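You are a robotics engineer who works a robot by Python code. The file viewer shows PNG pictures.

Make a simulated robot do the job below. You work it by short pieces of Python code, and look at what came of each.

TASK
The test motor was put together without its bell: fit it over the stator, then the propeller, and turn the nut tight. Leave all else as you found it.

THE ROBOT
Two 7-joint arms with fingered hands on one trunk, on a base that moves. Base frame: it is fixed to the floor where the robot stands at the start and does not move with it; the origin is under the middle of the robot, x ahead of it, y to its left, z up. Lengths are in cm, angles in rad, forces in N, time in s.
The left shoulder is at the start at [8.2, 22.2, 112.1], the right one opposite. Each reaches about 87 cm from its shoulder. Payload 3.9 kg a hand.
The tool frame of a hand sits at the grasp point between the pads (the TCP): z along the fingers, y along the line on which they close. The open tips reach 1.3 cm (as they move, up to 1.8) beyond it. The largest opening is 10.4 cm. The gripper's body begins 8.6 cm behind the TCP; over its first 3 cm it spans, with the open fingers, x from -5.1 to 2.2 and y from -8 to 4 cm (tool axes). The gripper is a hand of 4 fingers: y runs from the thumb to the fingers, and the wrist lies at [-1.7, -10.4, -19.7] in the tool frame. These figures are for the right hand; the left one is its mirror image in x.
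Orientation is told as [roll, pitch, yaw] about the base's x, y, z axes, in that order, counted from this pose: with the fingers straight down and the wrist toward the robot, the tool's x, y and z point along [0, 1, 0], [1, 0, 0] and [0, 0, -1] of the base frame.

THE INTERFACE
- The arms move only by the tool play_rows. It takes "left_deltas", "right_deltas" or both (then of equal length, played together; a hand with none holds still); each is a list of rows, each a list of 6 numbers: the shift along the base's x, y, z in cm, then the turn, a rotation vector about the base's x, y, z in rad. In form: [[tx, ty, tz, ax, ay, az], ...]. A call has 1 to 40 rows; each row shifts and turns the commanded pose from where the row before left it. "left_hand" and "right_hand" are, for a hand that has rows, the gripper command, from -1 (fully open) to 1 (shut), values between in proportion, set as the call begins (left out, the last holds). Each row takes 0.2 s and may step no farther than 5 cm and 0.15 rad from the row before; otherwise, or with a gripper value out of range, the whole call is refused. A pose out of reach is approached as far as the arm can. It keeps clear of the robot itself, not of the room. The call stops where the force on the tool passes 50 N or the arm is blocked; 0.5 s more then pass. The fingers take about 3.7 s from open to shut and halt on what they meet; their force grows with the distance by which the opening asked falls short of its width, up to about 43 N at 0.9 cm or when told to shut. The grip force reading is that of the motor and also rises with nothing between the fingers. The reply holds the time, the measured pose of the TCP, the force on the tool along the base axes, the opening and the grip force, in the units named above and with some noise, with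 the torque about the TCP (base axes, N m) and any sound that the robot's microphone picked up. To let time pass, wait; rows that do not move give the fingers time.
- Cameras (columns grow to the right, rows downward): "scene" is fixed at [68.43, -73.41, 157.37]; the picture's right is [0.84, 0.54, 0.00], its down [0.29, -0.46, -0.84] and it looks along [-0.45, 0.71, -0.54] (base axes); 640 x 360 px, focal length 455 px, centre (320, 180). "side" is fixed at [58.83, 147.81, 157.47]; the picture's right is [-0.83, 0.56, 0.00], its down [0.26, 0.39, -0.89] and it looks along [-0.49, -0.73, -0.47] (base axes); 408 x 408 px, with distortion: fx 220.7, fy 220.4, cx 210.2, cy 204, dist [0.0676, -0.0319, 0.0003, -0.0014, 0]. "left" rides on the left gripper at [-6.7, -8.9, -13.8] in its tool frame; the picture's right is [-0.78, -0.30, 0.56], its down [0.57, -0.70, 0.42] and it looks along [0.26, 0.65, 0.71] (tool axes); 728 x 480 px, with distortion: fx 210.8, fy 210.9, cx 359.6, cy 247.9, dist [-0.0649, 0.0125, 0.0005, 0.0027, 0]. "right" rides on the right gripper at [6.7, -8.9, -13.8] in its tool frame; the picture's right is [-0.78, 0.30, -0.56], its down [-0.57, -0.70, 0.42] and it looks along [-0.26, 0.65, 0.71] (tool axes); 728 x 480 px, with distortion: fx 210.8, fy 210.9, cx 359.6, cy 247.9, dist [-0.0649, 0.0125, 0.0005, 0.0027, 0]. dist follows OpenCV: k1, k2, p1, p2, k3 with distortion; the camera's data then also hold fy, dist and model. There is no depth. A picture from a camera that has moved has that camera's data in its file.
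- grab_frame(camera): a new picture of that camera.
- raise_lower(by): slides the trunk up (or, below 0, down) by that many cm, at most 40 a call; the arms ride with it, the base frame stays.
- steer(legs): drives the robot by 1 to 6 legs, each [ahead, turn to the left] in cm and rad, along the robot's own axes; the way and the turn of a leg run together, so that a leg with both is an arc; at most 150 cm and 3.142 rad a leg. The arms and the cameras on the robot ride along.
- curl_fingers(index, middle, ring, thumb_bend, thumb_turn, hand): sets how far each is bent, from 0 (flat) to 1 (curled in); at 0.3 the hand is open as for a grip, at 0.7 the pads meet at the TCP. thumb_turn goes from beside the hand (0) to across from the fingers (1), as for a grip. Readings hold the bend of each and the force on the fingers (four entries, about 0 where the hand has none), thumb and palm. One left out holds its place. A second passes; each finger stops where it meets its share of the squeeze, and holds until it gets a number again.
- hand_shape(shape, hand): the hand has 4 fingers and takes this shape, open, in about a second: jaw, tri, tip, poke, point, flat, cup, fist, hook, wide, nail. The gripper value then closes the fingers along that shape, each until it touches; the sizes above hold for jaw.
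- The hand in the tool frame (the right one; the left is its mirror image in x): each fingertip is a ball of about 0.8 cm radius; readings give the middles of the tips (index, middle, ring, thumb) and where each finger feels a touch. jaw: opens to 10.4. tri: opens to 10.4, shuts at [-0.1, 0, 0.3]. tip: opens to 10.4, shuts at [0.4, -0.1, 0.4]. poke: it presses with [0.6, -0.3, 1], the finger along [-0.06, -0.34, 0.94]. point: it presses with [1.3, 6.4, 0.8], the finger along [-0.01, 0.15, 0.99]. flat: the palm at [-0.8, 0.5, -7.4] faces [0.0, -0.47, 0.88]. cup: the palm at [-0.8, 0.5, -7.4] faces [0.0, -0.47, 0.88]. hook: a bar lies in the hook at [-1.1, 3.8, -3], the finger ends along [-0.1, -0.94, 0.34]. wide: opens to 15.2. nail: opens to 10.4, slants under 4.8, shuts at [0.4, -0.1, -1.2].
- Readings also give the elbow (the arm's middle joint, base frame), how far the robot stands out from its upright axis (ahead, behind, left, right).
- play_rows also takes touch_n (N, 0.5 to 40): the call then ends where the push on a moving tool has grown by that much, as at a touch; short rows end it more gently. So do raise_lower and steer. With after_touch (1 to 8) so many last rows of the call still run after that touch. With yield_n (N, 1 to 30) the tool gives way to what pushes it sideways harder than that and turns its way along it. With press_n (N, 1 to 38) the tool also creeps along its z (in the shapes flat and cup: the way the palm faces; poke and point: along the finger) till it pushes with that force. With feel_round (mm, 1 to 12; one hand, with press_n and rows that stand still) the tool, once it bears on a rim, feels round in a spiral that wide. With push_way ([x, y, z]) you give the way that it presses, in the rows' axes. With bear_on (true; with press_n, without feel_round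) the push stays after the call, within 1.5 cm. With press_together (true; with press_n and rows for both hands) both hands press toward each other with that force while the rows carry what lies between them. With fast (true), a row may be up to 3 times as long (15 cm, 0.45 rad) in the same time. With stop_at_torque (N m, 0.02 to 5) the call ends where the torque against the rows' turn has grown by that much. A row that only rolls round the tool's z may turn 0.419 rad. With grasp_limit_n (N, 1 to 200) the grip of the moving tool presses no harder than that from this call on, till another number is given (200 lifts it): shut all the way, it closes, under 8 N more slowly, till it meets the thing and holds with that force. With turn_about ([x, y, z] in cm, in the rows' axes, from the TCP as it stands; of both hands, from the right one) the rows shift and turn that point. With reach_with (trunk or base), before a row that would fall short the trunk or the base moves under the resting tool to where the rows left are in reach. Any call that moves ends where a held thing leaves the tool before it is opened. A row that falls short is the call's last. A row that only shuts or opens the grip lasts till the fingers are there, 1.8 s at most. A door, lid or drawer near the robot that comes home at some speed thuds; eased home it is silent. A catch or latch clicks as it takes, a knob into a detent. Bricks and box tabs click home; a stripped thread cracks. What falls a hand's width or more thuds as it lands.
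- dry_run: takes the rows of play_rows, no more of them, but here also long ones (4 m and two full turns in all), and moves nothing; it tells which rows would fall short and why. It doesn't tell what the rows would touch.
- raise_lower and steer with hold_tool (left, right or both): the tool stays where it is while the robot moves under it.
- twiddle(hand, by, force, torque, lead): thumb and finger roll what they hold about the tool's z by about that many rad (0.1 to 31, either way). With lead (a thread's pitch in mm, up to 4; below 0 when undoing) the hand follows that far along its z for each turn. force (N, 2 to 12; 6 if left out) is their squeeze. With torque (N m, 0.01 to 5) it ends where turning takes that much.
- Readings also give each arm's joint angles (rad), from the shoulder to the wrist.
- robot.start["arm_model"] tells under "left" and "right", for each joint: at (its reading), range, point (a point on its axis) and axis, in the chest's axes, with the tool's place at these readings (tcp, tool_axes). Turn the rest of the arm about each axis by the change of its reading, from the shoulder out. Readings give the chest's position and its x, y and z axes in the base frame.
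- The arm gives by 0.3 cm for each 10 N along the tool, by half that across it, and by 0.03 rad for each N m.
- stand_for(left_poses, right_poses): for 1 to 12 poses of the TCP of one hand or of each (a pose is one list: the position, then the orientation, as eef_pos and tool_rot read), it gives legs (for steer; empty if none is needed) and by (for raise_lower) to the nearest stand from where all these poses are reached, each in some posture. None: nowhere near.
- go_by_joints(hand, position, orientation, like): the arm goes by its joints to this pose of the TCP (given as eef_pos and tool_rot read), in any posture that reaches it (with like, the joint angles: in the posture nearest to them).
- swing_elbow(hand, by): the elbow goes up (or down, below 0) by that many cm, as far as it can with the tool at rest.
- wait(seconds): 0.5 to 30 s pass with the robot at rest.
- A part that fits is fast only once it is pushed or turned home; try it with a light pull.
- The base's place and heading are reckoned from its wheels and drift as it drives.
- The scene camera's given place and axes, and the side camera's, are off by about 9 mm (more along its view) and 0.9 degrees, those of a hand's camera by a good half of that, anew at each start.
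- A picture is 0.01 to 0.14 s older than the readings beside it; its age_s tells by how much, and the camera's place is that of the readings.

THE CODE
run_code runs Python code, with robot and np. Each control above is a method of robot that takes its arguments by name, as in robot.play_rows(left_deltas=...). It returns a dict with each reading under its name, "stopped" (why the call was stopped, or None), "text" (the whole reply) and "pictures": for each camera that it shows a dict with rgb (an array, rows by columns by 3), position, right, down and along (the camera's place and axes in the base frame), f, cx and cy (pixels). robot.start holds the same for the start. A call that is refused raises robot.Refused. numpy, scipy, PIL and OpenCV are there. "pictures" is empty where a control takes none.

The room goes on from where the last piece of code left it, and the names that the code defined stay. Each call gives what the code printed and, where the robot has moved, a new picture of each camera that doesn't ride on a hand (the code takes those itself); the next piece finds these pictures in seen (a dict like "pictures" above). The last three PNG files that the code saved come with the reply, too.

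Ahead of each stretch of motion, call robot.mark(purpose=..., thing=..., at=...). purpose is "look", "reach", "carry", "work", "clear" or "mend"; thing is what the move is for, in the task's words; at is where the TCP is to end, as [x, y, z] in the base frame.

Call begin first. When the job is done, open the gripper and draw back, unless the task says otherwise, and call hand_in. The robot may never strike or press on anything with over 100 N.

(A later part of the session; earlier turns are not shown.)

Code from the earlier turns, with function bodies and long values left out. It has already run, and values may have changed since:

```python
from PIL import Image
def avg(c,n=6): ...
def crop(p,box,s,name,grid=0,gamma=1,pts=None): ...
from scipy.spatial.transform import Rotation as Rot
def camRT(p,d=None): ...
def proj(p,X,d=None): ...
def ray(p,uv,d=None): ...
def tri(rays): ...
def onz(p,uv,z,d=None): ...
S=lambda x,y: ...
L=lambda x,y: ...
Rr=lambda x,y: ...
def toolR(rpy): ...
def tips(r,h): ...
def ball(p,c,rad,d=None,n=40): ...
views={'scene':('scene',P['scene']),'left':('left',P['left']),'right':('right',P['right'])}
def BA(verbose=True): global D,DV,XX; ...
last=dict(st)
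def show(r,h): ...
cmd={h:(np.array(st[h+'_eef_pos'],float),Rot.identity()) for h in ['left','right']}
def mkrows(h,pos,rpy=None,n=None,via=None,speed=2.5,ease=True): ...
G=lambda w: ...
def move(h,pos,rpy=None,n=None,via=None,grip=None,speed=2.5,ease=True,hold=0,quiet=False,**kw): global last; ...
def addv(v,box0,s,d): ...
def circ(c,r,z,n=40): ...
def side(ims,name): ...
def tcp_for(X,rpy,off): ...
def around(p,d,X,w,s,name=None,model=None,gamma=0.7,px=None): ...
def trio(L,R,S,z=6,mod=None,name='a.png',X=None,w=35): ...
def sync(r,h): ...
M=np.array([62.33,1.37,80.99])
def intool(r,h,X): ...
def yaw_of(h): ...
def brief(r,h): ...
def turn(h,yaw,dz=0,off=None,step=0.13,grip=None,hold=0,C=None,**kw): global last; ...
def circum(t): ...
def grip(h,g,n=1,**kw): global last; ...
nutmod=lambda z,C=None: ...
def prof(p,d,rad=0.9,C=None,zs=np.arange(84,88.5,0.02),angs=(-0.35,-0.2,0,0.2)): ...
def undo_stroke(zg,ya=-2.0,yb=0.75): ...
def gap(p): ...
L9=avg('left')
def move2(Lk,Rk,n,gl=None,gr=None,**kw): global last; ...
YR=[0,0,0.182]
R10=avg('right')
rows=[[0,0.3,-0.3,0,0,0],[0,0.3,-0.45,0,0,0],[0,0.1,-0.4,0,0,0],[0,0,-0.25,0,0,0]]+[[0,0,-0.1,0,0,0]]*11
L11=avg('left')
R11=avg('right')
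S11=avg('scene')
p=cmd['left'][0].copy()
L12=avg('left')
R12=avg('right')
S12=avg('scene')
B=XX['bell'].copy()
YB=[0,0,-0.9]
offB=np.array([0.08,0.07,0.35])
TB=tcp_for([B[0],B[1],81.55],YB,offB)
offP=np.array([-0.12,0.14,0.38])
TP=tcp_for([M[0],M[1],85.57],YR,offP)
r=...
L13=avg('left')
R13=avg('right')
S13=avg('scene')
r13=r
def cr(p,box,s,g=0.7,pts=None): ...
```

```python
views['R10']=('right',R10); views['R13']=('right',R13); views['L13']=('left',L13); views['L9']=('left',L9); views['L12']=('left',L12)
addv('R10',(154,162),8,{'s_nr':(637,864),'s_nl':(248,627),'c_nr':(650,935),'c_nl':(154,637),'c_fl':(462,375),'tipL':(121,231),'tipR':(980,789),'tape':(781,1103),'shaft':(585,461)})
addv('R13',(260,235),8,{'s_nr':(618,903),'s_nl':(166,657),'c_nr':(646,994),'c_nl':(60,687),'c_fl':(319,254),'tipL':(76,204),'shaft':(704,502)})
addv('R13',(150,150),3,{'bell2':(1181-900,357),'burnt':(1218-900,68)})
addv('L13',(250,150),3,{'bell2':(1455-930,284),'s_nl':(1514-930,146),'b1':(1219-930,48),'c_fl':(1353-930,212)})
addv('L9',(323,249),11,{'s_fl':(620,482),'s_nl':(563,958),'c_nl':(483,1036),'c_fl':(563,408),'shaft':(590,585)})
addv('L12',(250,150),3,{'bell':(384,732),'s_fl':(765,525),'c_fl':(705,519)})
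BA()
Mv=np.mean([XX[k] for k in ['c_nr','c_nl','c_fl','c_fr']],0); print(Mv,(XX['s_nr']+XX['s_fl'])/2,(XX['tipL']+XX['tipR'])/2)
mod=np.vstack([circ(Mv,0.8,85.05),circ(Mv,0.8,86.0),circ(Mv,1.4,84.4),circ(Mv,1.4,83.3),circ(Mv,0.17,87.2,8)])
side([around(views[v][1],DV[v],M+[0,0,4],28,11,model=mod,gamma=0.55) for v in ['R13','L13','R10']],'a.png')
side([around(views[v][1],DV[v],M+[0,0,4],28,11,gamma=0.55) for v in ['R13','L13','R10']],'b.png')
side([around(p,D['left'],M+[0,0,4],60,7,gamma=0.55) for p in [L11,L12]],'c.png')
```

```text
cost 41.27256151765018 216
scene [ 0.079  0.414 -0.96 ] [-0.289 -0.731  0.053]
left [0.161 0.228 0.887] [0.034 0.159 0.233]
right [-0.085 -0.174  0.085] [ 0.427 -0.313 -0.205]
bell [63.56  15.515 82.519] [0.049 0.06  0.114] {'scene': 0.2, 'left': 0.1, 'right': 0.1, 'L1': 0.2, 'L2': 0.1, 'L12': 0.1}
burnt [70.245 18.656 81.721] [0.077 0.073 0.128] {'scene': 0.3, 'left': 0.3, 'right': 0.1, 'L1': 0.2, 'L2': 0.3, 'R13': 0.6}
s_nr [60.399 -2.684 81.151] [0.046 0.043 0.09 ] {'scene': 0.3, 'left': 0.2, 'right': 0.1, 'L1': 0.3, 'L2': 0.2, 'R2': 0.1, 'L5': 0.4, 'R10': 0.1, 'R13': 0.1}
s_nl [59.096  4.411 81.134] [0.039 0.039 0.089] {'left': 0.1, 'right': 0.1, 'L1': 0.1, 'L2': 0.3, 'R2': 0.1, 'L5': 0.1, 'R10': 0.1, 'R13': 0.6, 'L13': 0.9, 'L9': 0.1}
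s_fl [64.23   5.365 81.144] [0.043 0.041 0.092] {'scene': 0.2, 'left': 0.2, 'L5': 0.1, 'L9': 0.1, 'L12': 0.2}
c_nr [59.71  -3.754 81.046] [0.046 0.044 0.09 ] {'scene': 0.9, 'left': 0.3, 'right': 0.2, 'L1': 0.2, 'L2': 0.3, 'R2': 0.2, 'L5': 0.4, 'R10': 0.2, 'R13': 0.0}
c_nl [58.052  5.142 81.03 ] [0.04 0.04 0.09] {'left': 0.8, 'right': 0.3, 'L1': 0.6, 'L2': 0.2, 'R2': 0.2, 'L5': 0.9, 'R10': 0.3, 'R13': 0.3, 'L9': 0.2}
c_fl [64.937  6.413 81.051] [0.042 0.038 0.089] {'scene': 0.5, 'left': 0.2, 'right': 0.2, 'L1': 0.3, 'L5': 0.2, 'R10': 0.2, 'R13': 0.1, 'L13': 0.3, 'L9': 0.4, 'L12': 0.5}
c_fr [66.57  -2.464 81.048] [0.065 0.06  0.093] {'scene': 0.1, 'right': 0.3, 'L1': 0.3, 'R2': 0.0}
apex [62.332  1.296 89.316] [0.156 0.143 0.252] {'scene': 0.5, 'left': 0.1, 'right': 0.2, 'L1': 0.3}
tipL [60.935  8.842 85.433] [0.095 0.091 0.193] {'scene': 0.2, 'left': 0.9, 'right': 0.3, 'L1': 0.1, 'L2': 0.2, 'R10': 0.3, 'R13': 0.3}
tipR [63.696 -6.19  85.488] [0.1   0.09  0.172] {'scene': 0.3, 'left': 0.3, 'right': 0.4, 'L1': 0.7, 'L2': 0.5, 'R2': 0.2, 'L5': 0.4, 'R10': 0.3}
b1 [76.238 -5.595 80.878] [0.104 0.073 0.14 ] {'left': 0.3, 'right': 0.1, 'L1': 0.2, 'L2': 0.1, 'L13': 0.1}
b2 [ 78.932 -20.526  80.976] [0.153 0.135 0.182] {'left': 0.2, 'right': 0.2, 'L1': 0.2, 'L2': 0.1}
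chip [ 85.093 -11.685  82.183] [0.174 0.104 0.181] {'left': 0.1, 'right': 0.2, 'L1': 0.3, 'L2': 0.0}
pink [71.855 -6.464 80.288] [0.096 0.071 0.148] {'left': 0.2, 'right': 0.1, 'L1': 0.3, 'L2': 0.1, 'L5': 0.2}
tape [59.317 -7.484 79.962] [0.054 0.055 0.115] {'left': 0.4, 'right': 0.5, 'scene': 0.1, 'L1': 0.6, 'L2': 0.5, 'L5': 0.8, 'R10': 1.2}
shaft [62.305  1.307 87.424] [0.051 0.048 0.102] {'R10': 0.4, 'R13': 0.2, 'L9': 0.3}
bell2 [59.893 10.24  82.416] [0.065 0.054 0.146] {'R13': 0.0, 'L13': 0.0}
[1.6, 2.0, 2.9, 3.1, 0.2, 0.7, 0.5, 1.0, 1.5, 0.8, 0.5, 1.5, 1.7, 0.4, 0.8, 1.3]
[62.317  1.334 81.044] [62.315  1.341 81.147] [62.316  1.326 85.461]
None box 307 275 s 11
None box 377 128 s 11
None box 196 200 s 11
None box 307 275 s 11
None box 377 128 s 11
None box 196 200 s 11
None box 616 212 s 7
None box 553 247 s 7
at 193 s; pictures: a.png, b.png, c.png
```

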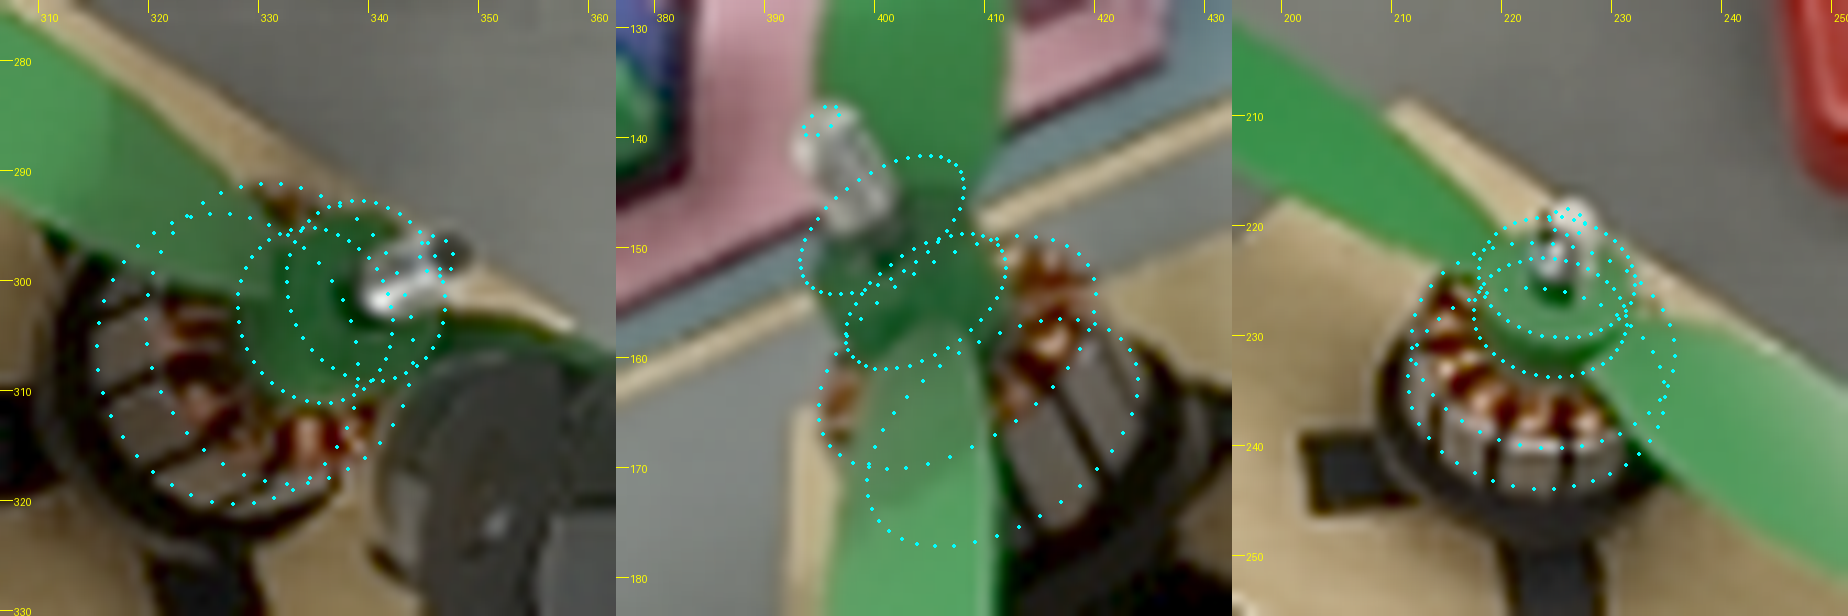

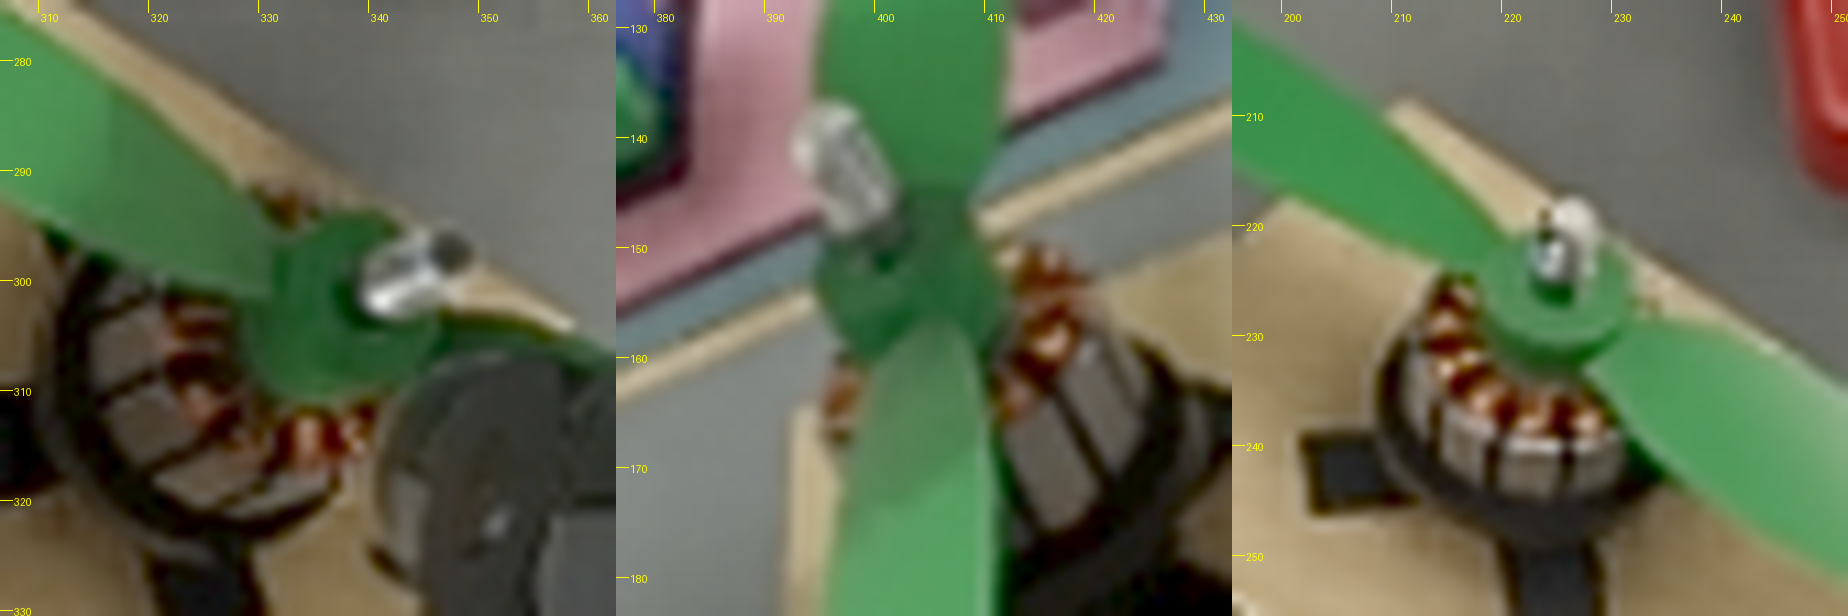

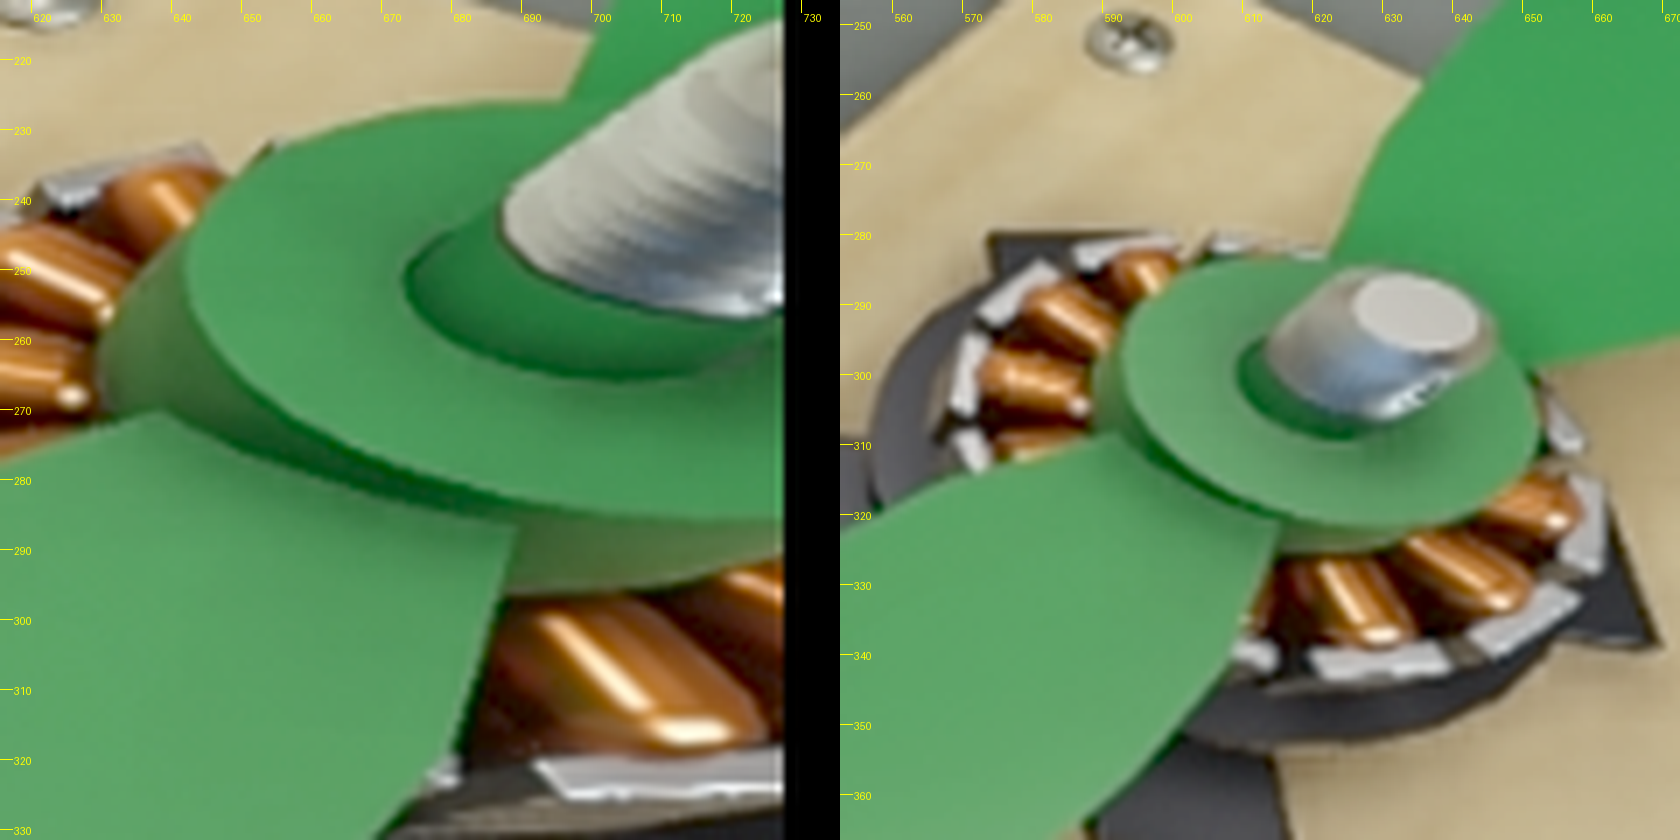

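```python
M=np.array([62.315,1.33,81.04])
TP=tcp_for([M[0],M[1],85.47],YR,offP); print(TP,cmd['right'][0])
robot.mark(purpose='reach',thing='propeller',at=TP.tolist())
r=move('right',TP,YR,n=8,touch_n=3,quiet=True); brief(r,'right')
print(intool(r,'right',[M[0],M[1],85.45]))
L14=avg('left'); R14=avg('right'); S14=avg('scene'); r14=r
trio(L14,R14,S14,z=4.5,w=30,mod=np.vstack([circ(M,0.78,85.05),circ(M,0.78,85.85)]))
```

```text
[62.156  1.423 85.85 ] [62.171  1.463 90.15 ]
t 195.2 None pos [62.3, 1.5, 85.87] rot [0.0, 0.0, 0.183] F [-0.2, -0.1, -0.7] Fm None M [0.02, 0.0, -0.02] w 2.85 [0.0, 0.1, 0.0, 0.0, 0.1, 0.0]
    tips [[0.85, 2.25, 0.44], [-1.11, 2.35, 0.45], [-3.0, -0.77, -5.4], [0.01, -2.39, 0.34]] q [1.196, 0.663, -1.047, 1.475, -2.285, 1.206, -2.264] {}
[-0.17  -0.016  0.42 ]
None box 373 121 s 10
None box 332 262 s 10
None box 449 265 s 10
at 195 s; pictures: scene, side, a.png
```

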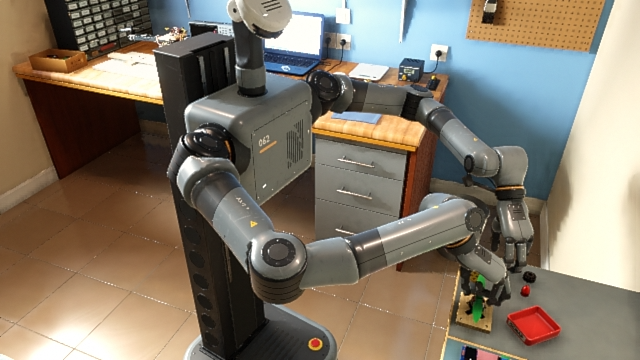

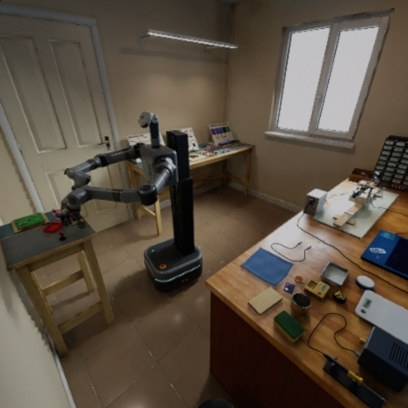

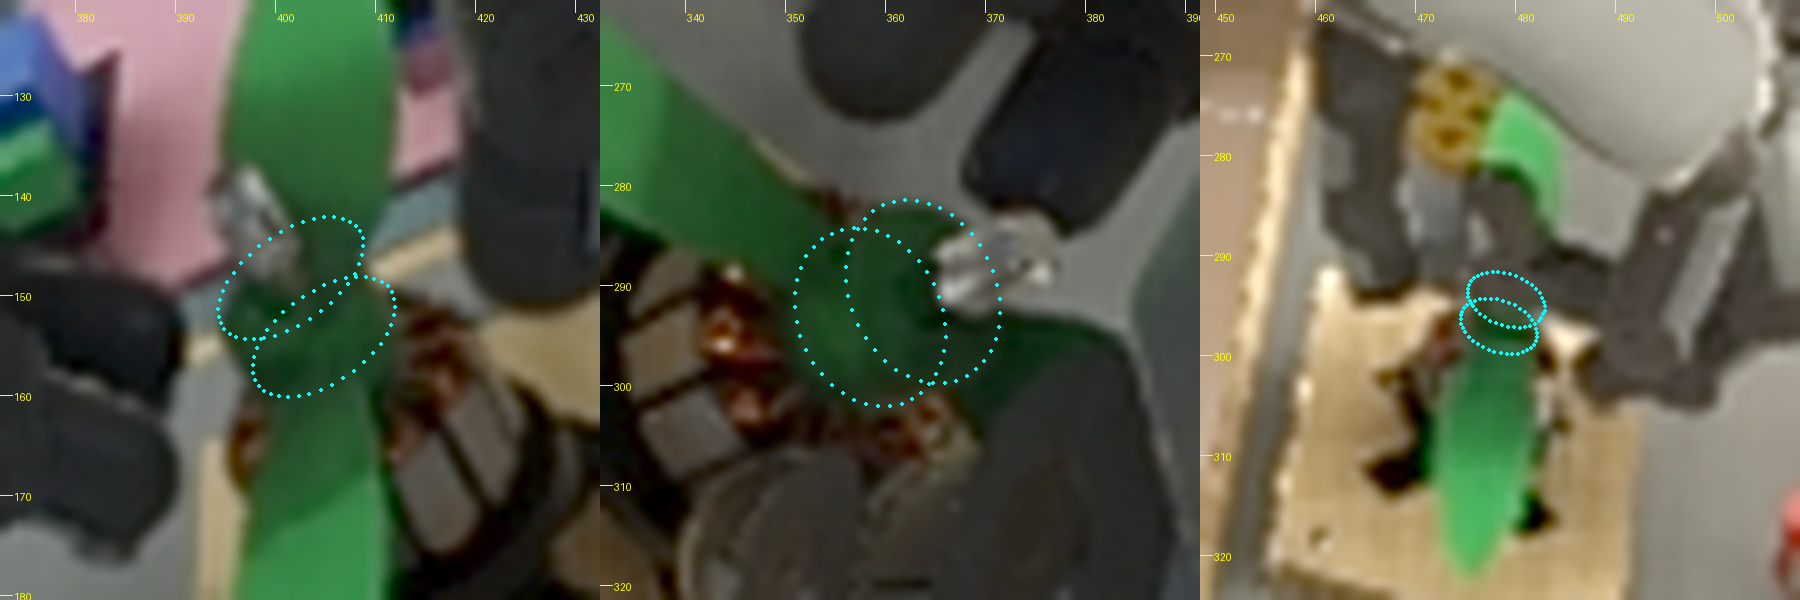

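```python
r=robot.play_rows(right_deltas=[[-0.08,-0.03,0.0,0,0,0]]+[[0]*6]*3,right_hand=1,grasp_limit_n=6); brief(r,'right'); print(r.get('right_touch'))
cmd['right']=(cmd['right'][0]+[-0.08,-0.03,0],cmd['right'][1])
print(intool(r,'right',[M[0],M[1],85.45]),circum(r['right_fingertips']))
L15=avg('left'); R15=avg('right'); S15=avg('scene'); r15=r
trio(L15,R15,S15,z=4.5,w=75,mod=np.vstack([XX['tipL'],XX['tipR'],circ(M,0.78,85.85)]))
trio(L15,R15,S15,z=4.5,w=30,name='b.png')
```

```text
t 197.2 None pos [62.06, 1.46, 86.09] rot [0.004, -0.004, 0.18] F [1.9, 1.3, 1.8] Fm [2.85, 1.62, 2.33] M [0.05, -0.1, -0.03] w 0.83 [7.0, 2.1, 0.1, 0.0, 4.8, 0.0]
    tips [[0.83, 1.16, 0.55], [-1.08, 1.82, 0.41], [-2.92, -0.54, -6.21], [0.01, -1.03, 0.23]] q [1.194, 0.667, -1.047, 1.484, -2.288, 1.206, -2.257] {}
[[0.47, 1.18, 1.24], [-0.84, 1.53, 1.15], None, [-0.01, -0.57, 0.3]]
[-0.176  0.225  0.64 ] (array([-0.499,  0.409]), np.float64(1.5261625062708948))
None box 328 75 s 4
None box 286 214 s 4
None box 404 220 s 4
None box 373 120 s 10
None box 331 259 s 10
None box 449 265 s 10
at 197 s; pictures: scene, side, a.png, b.png
```

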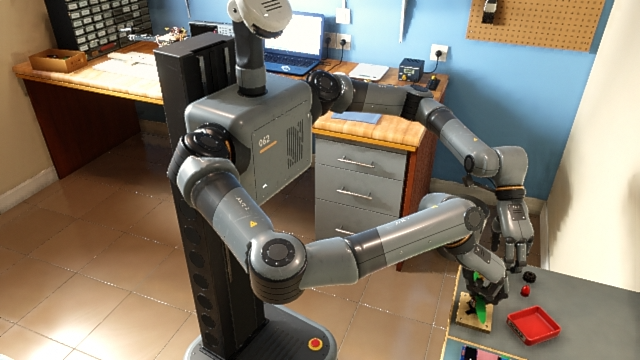

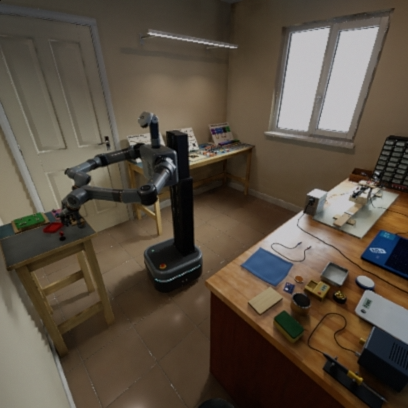

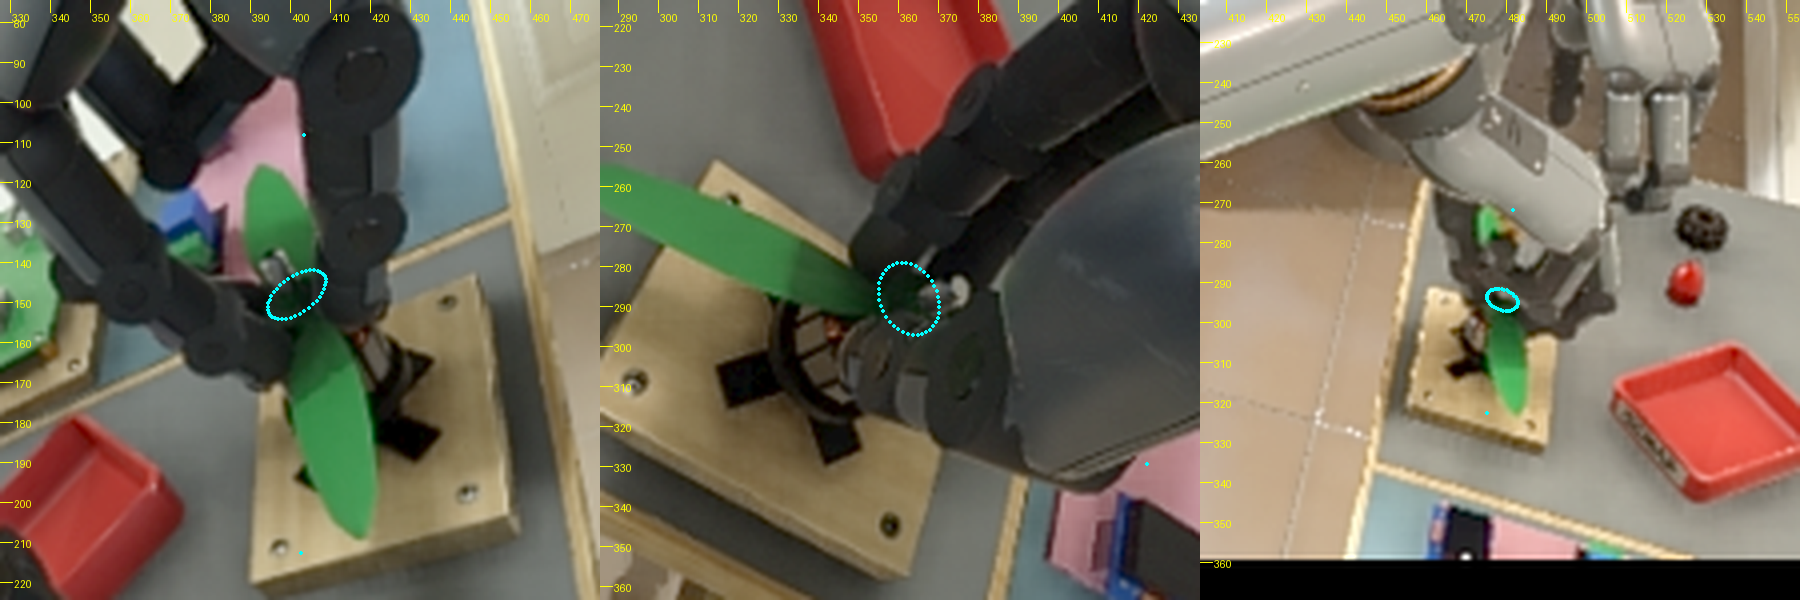

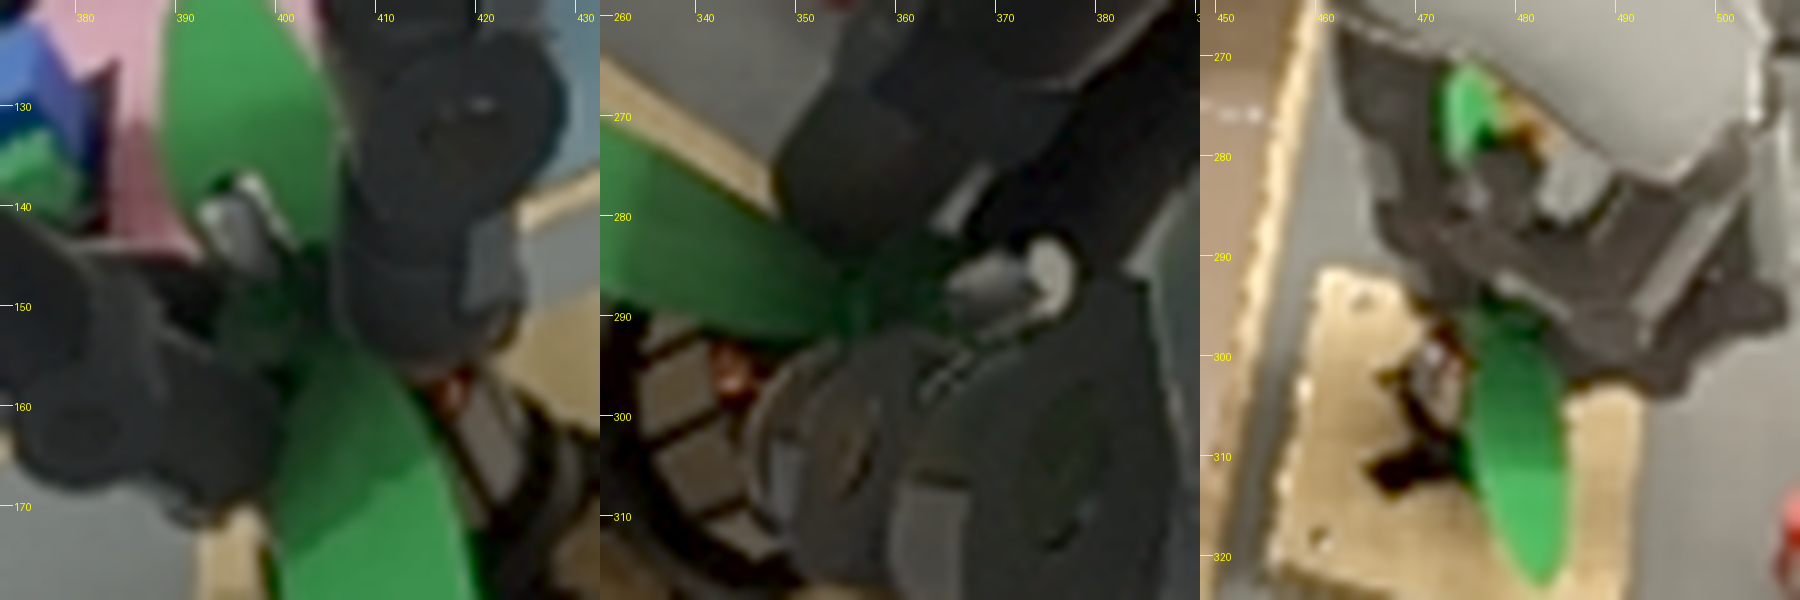

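```python
def step(h,d,n=1,hold=2,g=None,**kw):
    global last
    d=np.array(list(d)+[0]*(6-len(d)),float)
    a={h+'_deltas':[(d/n).tolist()]*n+[[0]*6]*hold}
    if g is not None:a[h+'_hand']=g
    r=robot.play_rows(**a,**kw); last=r
    cmd[h]=(cmd[h][0]+d[:3],Rot.from_rotvec(d[3:])*cmd[h][1])
    if r['stopped']: sync(r,h)
    brief(r,h); print('    touch',r.get(h+'_touch')); return r
r=step('right',[0,0,0.27],n=2,hold=4,g=1)
print(intool(r,'right',[M[0],M[1],85.45]),circum(r['right_fingertips']))
L15=avg('left'); R15=avg('right'); S15=avg('scene'); r15=r
trio(L15,R15,S15,z=4.5,w=75,mod=np.vstack([XX['tipL'],XX['tipR'],circ(M,0.78,85.85)]))
side([around(p,D[c],M+[0,0,4.5],30,12,gamma=0.45) for p,c in [(L15,'left'),(R15,'right')]],'b.png')
```

```text
t 198.5 None pos [62.01, 1.53, 86.04] rot [0.004, 0.002, 0.18] F [1.7, 2.4, -1.6] Fm [2.2, 2.24, -0.68] M [0.02, -0.02, 0.0] w 0.84 [5.9, 1.2, 0.0, 0.1, 4.0, 0.0]
    tips [[0.83, 1.16, 0.55], [-1.08, 1.63, 0.31], [-2.99, -0.56, -6.41], [-0.07, -1.1, 0.15]] q [1.196, 0.667, -1.047, 1.484, -2.285, 1.21, -2.258] {}
    touch [[0.38, 1.28, 1.11], [-1.38, 1.12, 0.19], None, [-0.18, -0.4, 0.27]]
[-0.254  0.265  0.588] (array([-0.386,  0.335]), np.float64(1.4693291154861299))
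None box 328 75 s 4
None box 287 219 s 4
None box 404 220 s 4
None box 373 120 s 12
None box 332 264 s 12
at 199 s; pictures: scene, side, a.png, b.png
```

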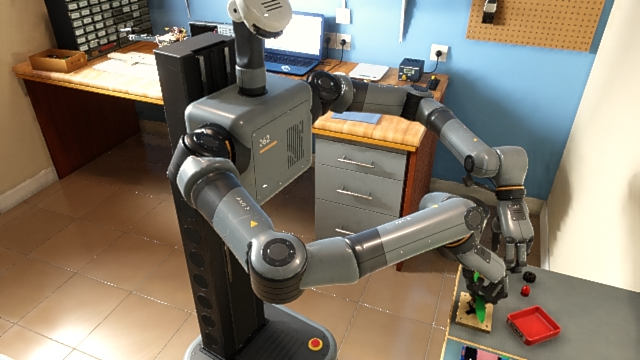

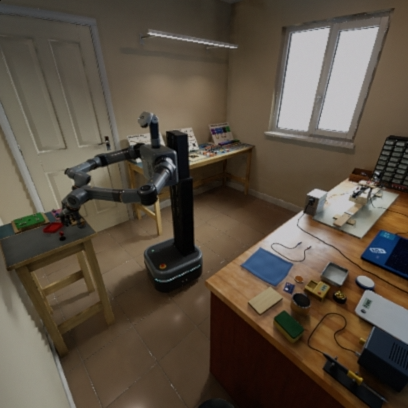

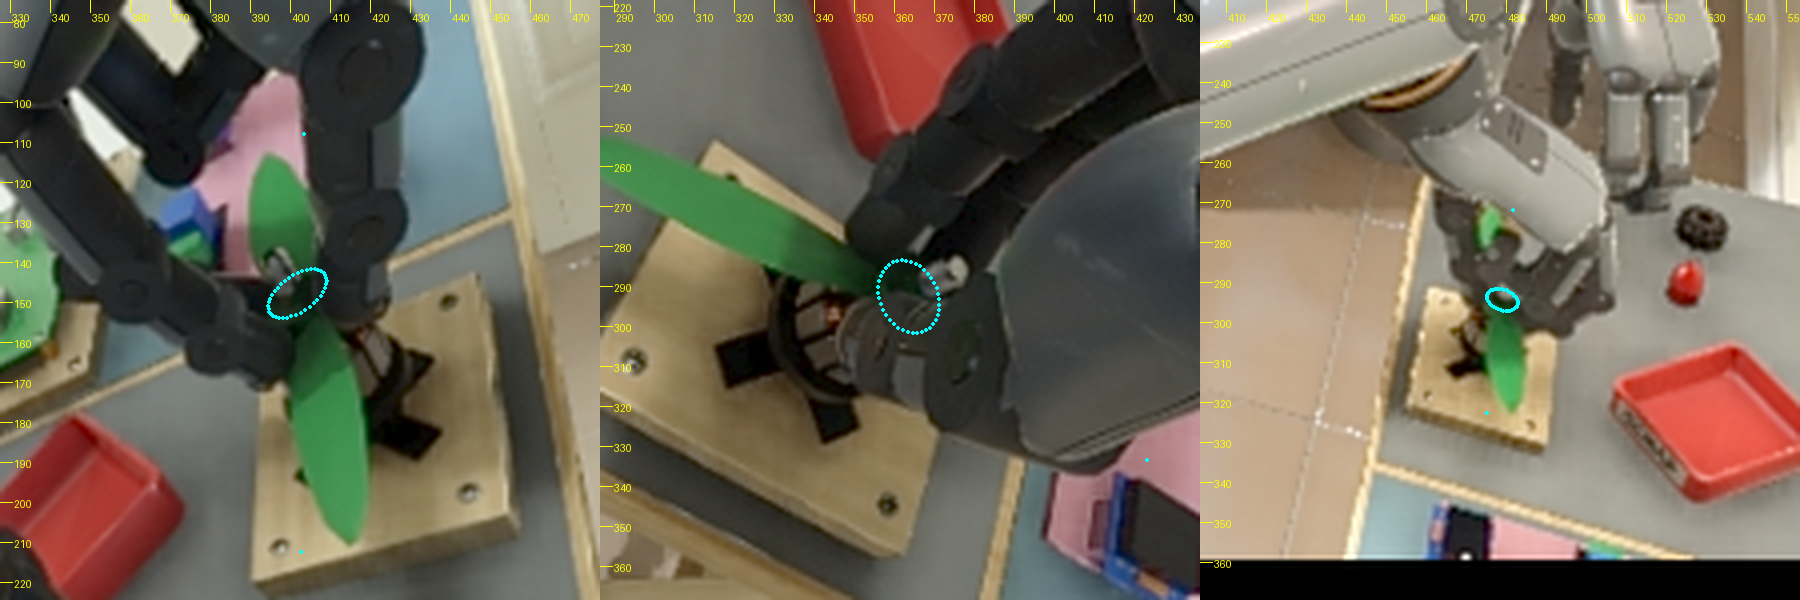

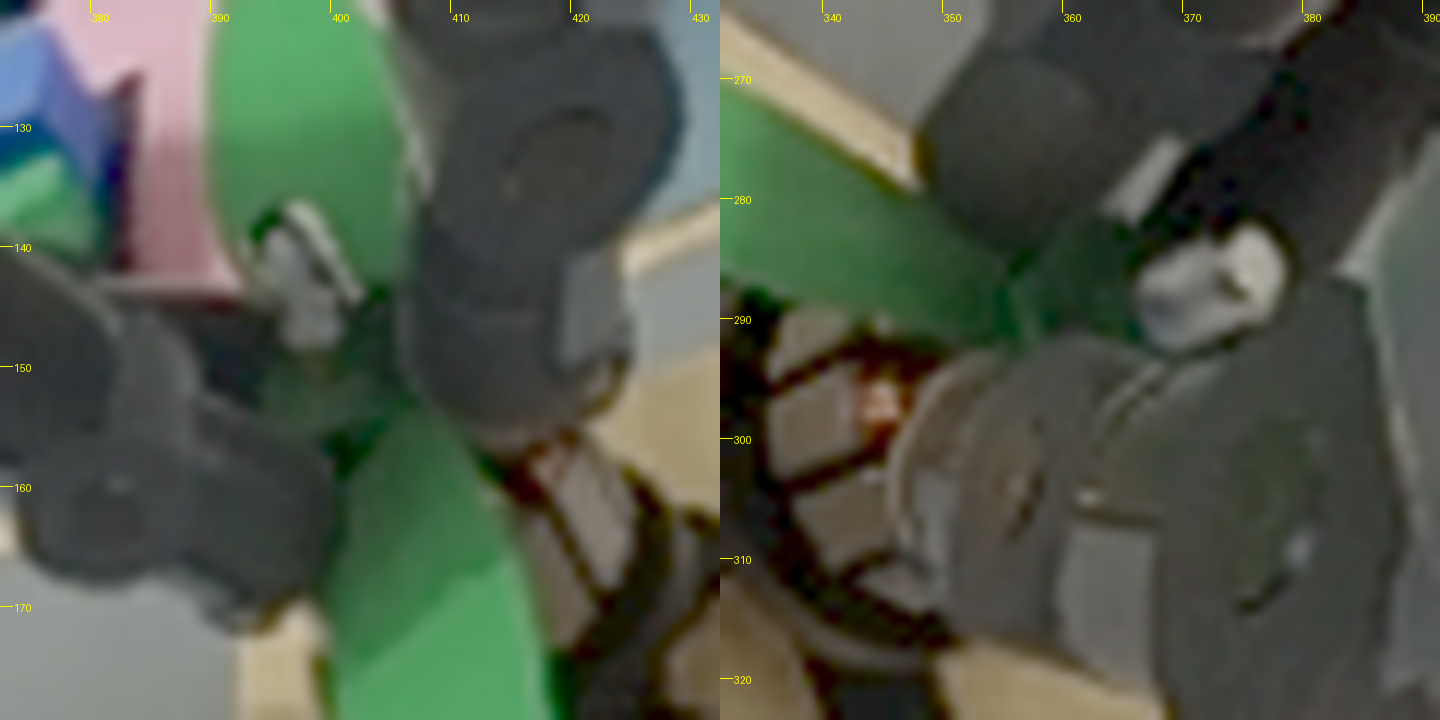

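```python
print(r['right_bend'],r14['right_bend'])
YP=[0,-0.05,0.08]; offP=np.array([0.4,0.02,0.36])
TP=tcp_for([M[0],M[1],85.65],YP,offP); print(TP,cmd['right'][0])
robot.mark(purpose='mend',thing='propeller',at=TP.tolist())
r=grip('right',G(3.6))
r=move('right',TP,YP,n=3,quiet=True); brief(r,'right'); print(r['right_bend'])
print(intool(r,'right',[M[0],M[1],85.65]))
L16=avg('left'); R16=avg('right'); S16=avg('scene'); r16=r
trio(L16,R16,S16,z=4.5,w=75,mod=np.vstack([XX['tipL'],XX['tipR'],circ(M,0.78,85.85)]))
side([around(p,D[c],M+[0,0,4.5],40,10,gamma=0.45) for p,c in [(L16,'left'),(R16,'right')]],'b.png')
```

```text
[0.64, 0.64, 1.0, 0.67, 1.0] [0.58, 0.58, 0.95, 0.59, 1.0]
[62.309  0.928 86.009] [62.076  1.393 86.12 ]
t 199.9 None pos [62.01, 1.38, 86.13] rot [0.003, 0.002, 0.18] F [-0.1, 0.2, 0.5] Fm [0.38, 0.77, -0.22] M [0.02, -0.02, 0.01] w 3.6 [0.1, 0.0, 0.0, 0.0, 0.0, 0.0]
    tips [[0.9, 2.57, 0.42], [-1.09, 2.69, 0.4], [-3.05, -0.72, -5.44], [0.0, -2.63, 0.34]] q [1.197, 0.668, -1.047, 1.484, -2.283, 1.213, -2.258] {}
t 200.9 None pos [62.23, 0.98, 85.95] rot [0.002, -0.05, 0.077] F [-0.4, -0.1, 0.3] Fm None M [-0.06, -0.04, 0.02] w 3.62 [0.0, 0.1, 0.1, 0.0, 0.1, 0.0]
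    tips [[0.9, 2.57, 0.42], [-1.14, 2.62, 0.42], [-3.06, -0.7, -5.43], [0.0, -2.63, 0.34]] q [1.196, 0.672, -1.063, 1.531, -2.382, 1.253, -2.105] {}
[0.56, 0.56, 0.95, 0.56, 1.0]
[0.342 0.097 0.306]
None box 328 76 s 4
None box 282 213 s 4
None box 404 220 s 4
None box 363 111 s 10
None box 317 248 s 10
at 201 s; pictures: scene, side, a.png, b.png
```

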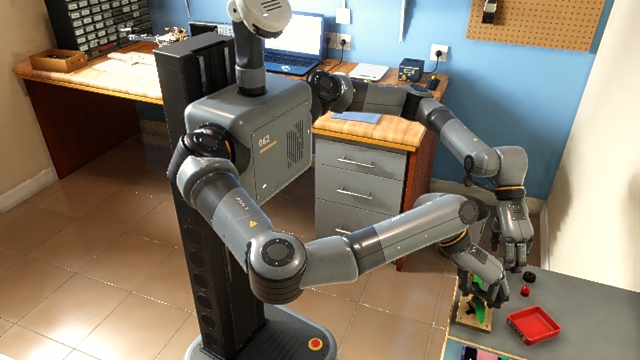

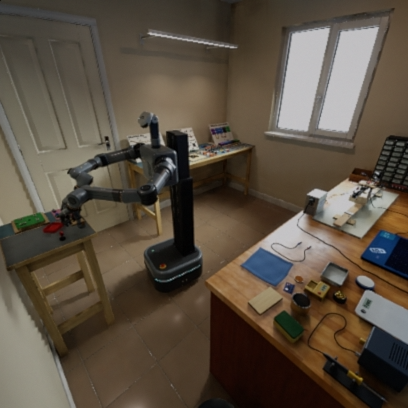

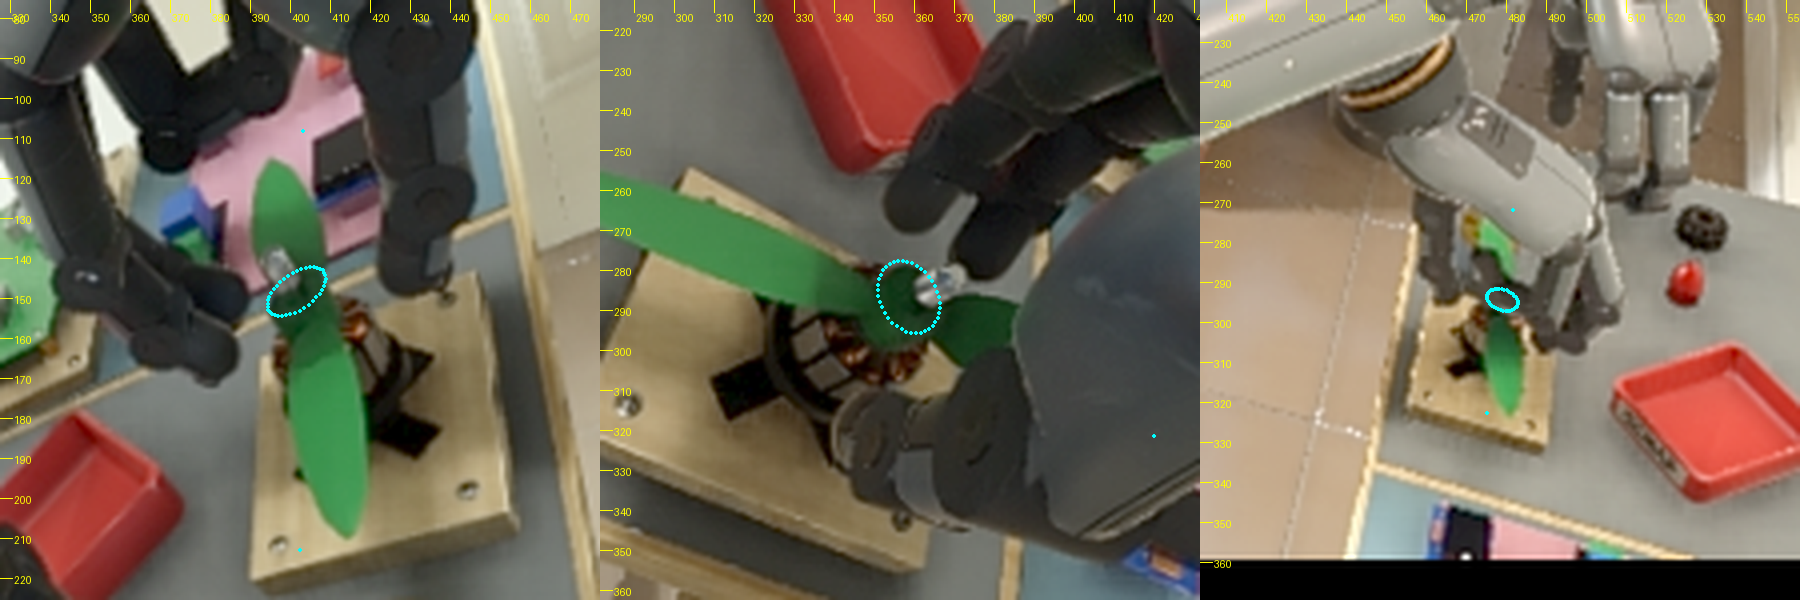

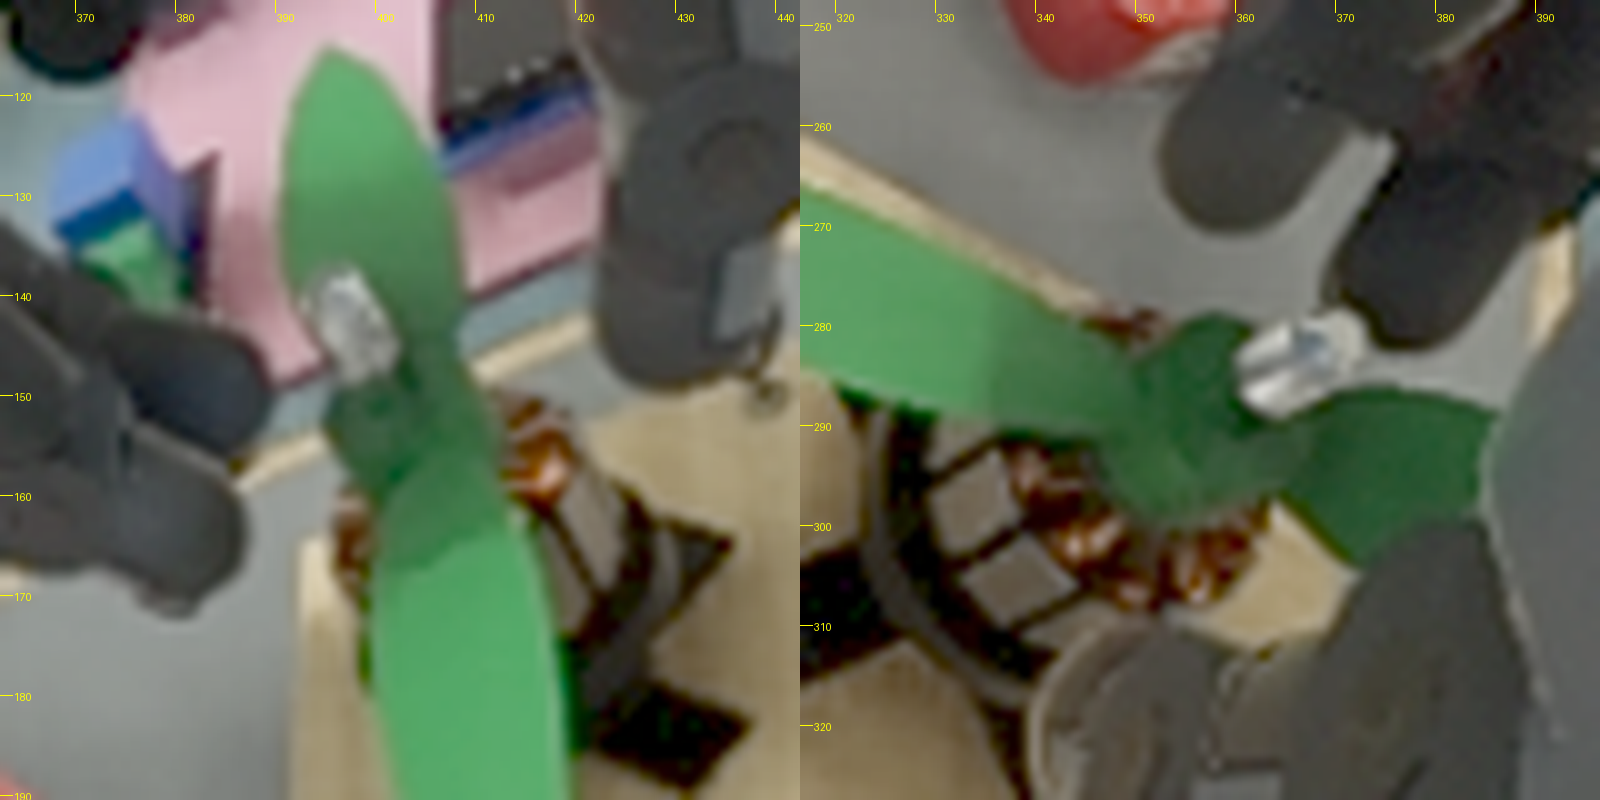

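```python
robot.mark(purpose='reach',thing='propeller',at=TP.tolist())
r=robot.curl_fingers(index=0.70,thumb_bend=0.70,middle=0.5,hand='right'); last=r
brief(r,'right'); print(r.get('right_touch'),r['right_bend'],r['right_gripper_force'])
print(intool(r,'right',[M[0],M[1],85.65]),tips(r,'right'))
L17=avg('left'); R17=avg('right'); S17=avg('scene'); r17=r
side([around(p,D[c],M+[0,0,4.5],40,10,gamma=0.45) for p,c in [(L17,'left'),(R17,'right')]],'b.png')
```

```text
t 202.1 None pos [62.2, 0.98, 85.98] rot [0.0, -0.05, 0.077] F [-1.4, 0.2, 0.0] Fm [-0.11, 0.17, 0.26] M [-0.02, 0.04, 0.05] w 1.96 [0.0, 0.0, 0.1, 0.0, 1.3, 0.0]
    tips [[0.85, 1.91, 0.41], [-1.12, 3.37, 0.44], [-3.06, -0.7, -5.43], [0.24, -1.34, 0.33]] q [1.197, 0.67, -1.063, 1.531, -2.381, 1.255, -2.107] {}
[None, None, None, [0.21, -1.13, 0.98]] [0.6, 0.5, 0.95, 0.67, 1.0] 0.7
[0.34  0.125 0.337] [[64.057  1.976 85.666]
 [65.664  0.124 85.709]
 [61.468 -2.146 91.368]
 [60.864  1.118 85.583]]
None box 363 111 s 10
None box 317 247 s 10
at 202 s; pictures: scene, side, b.png
```

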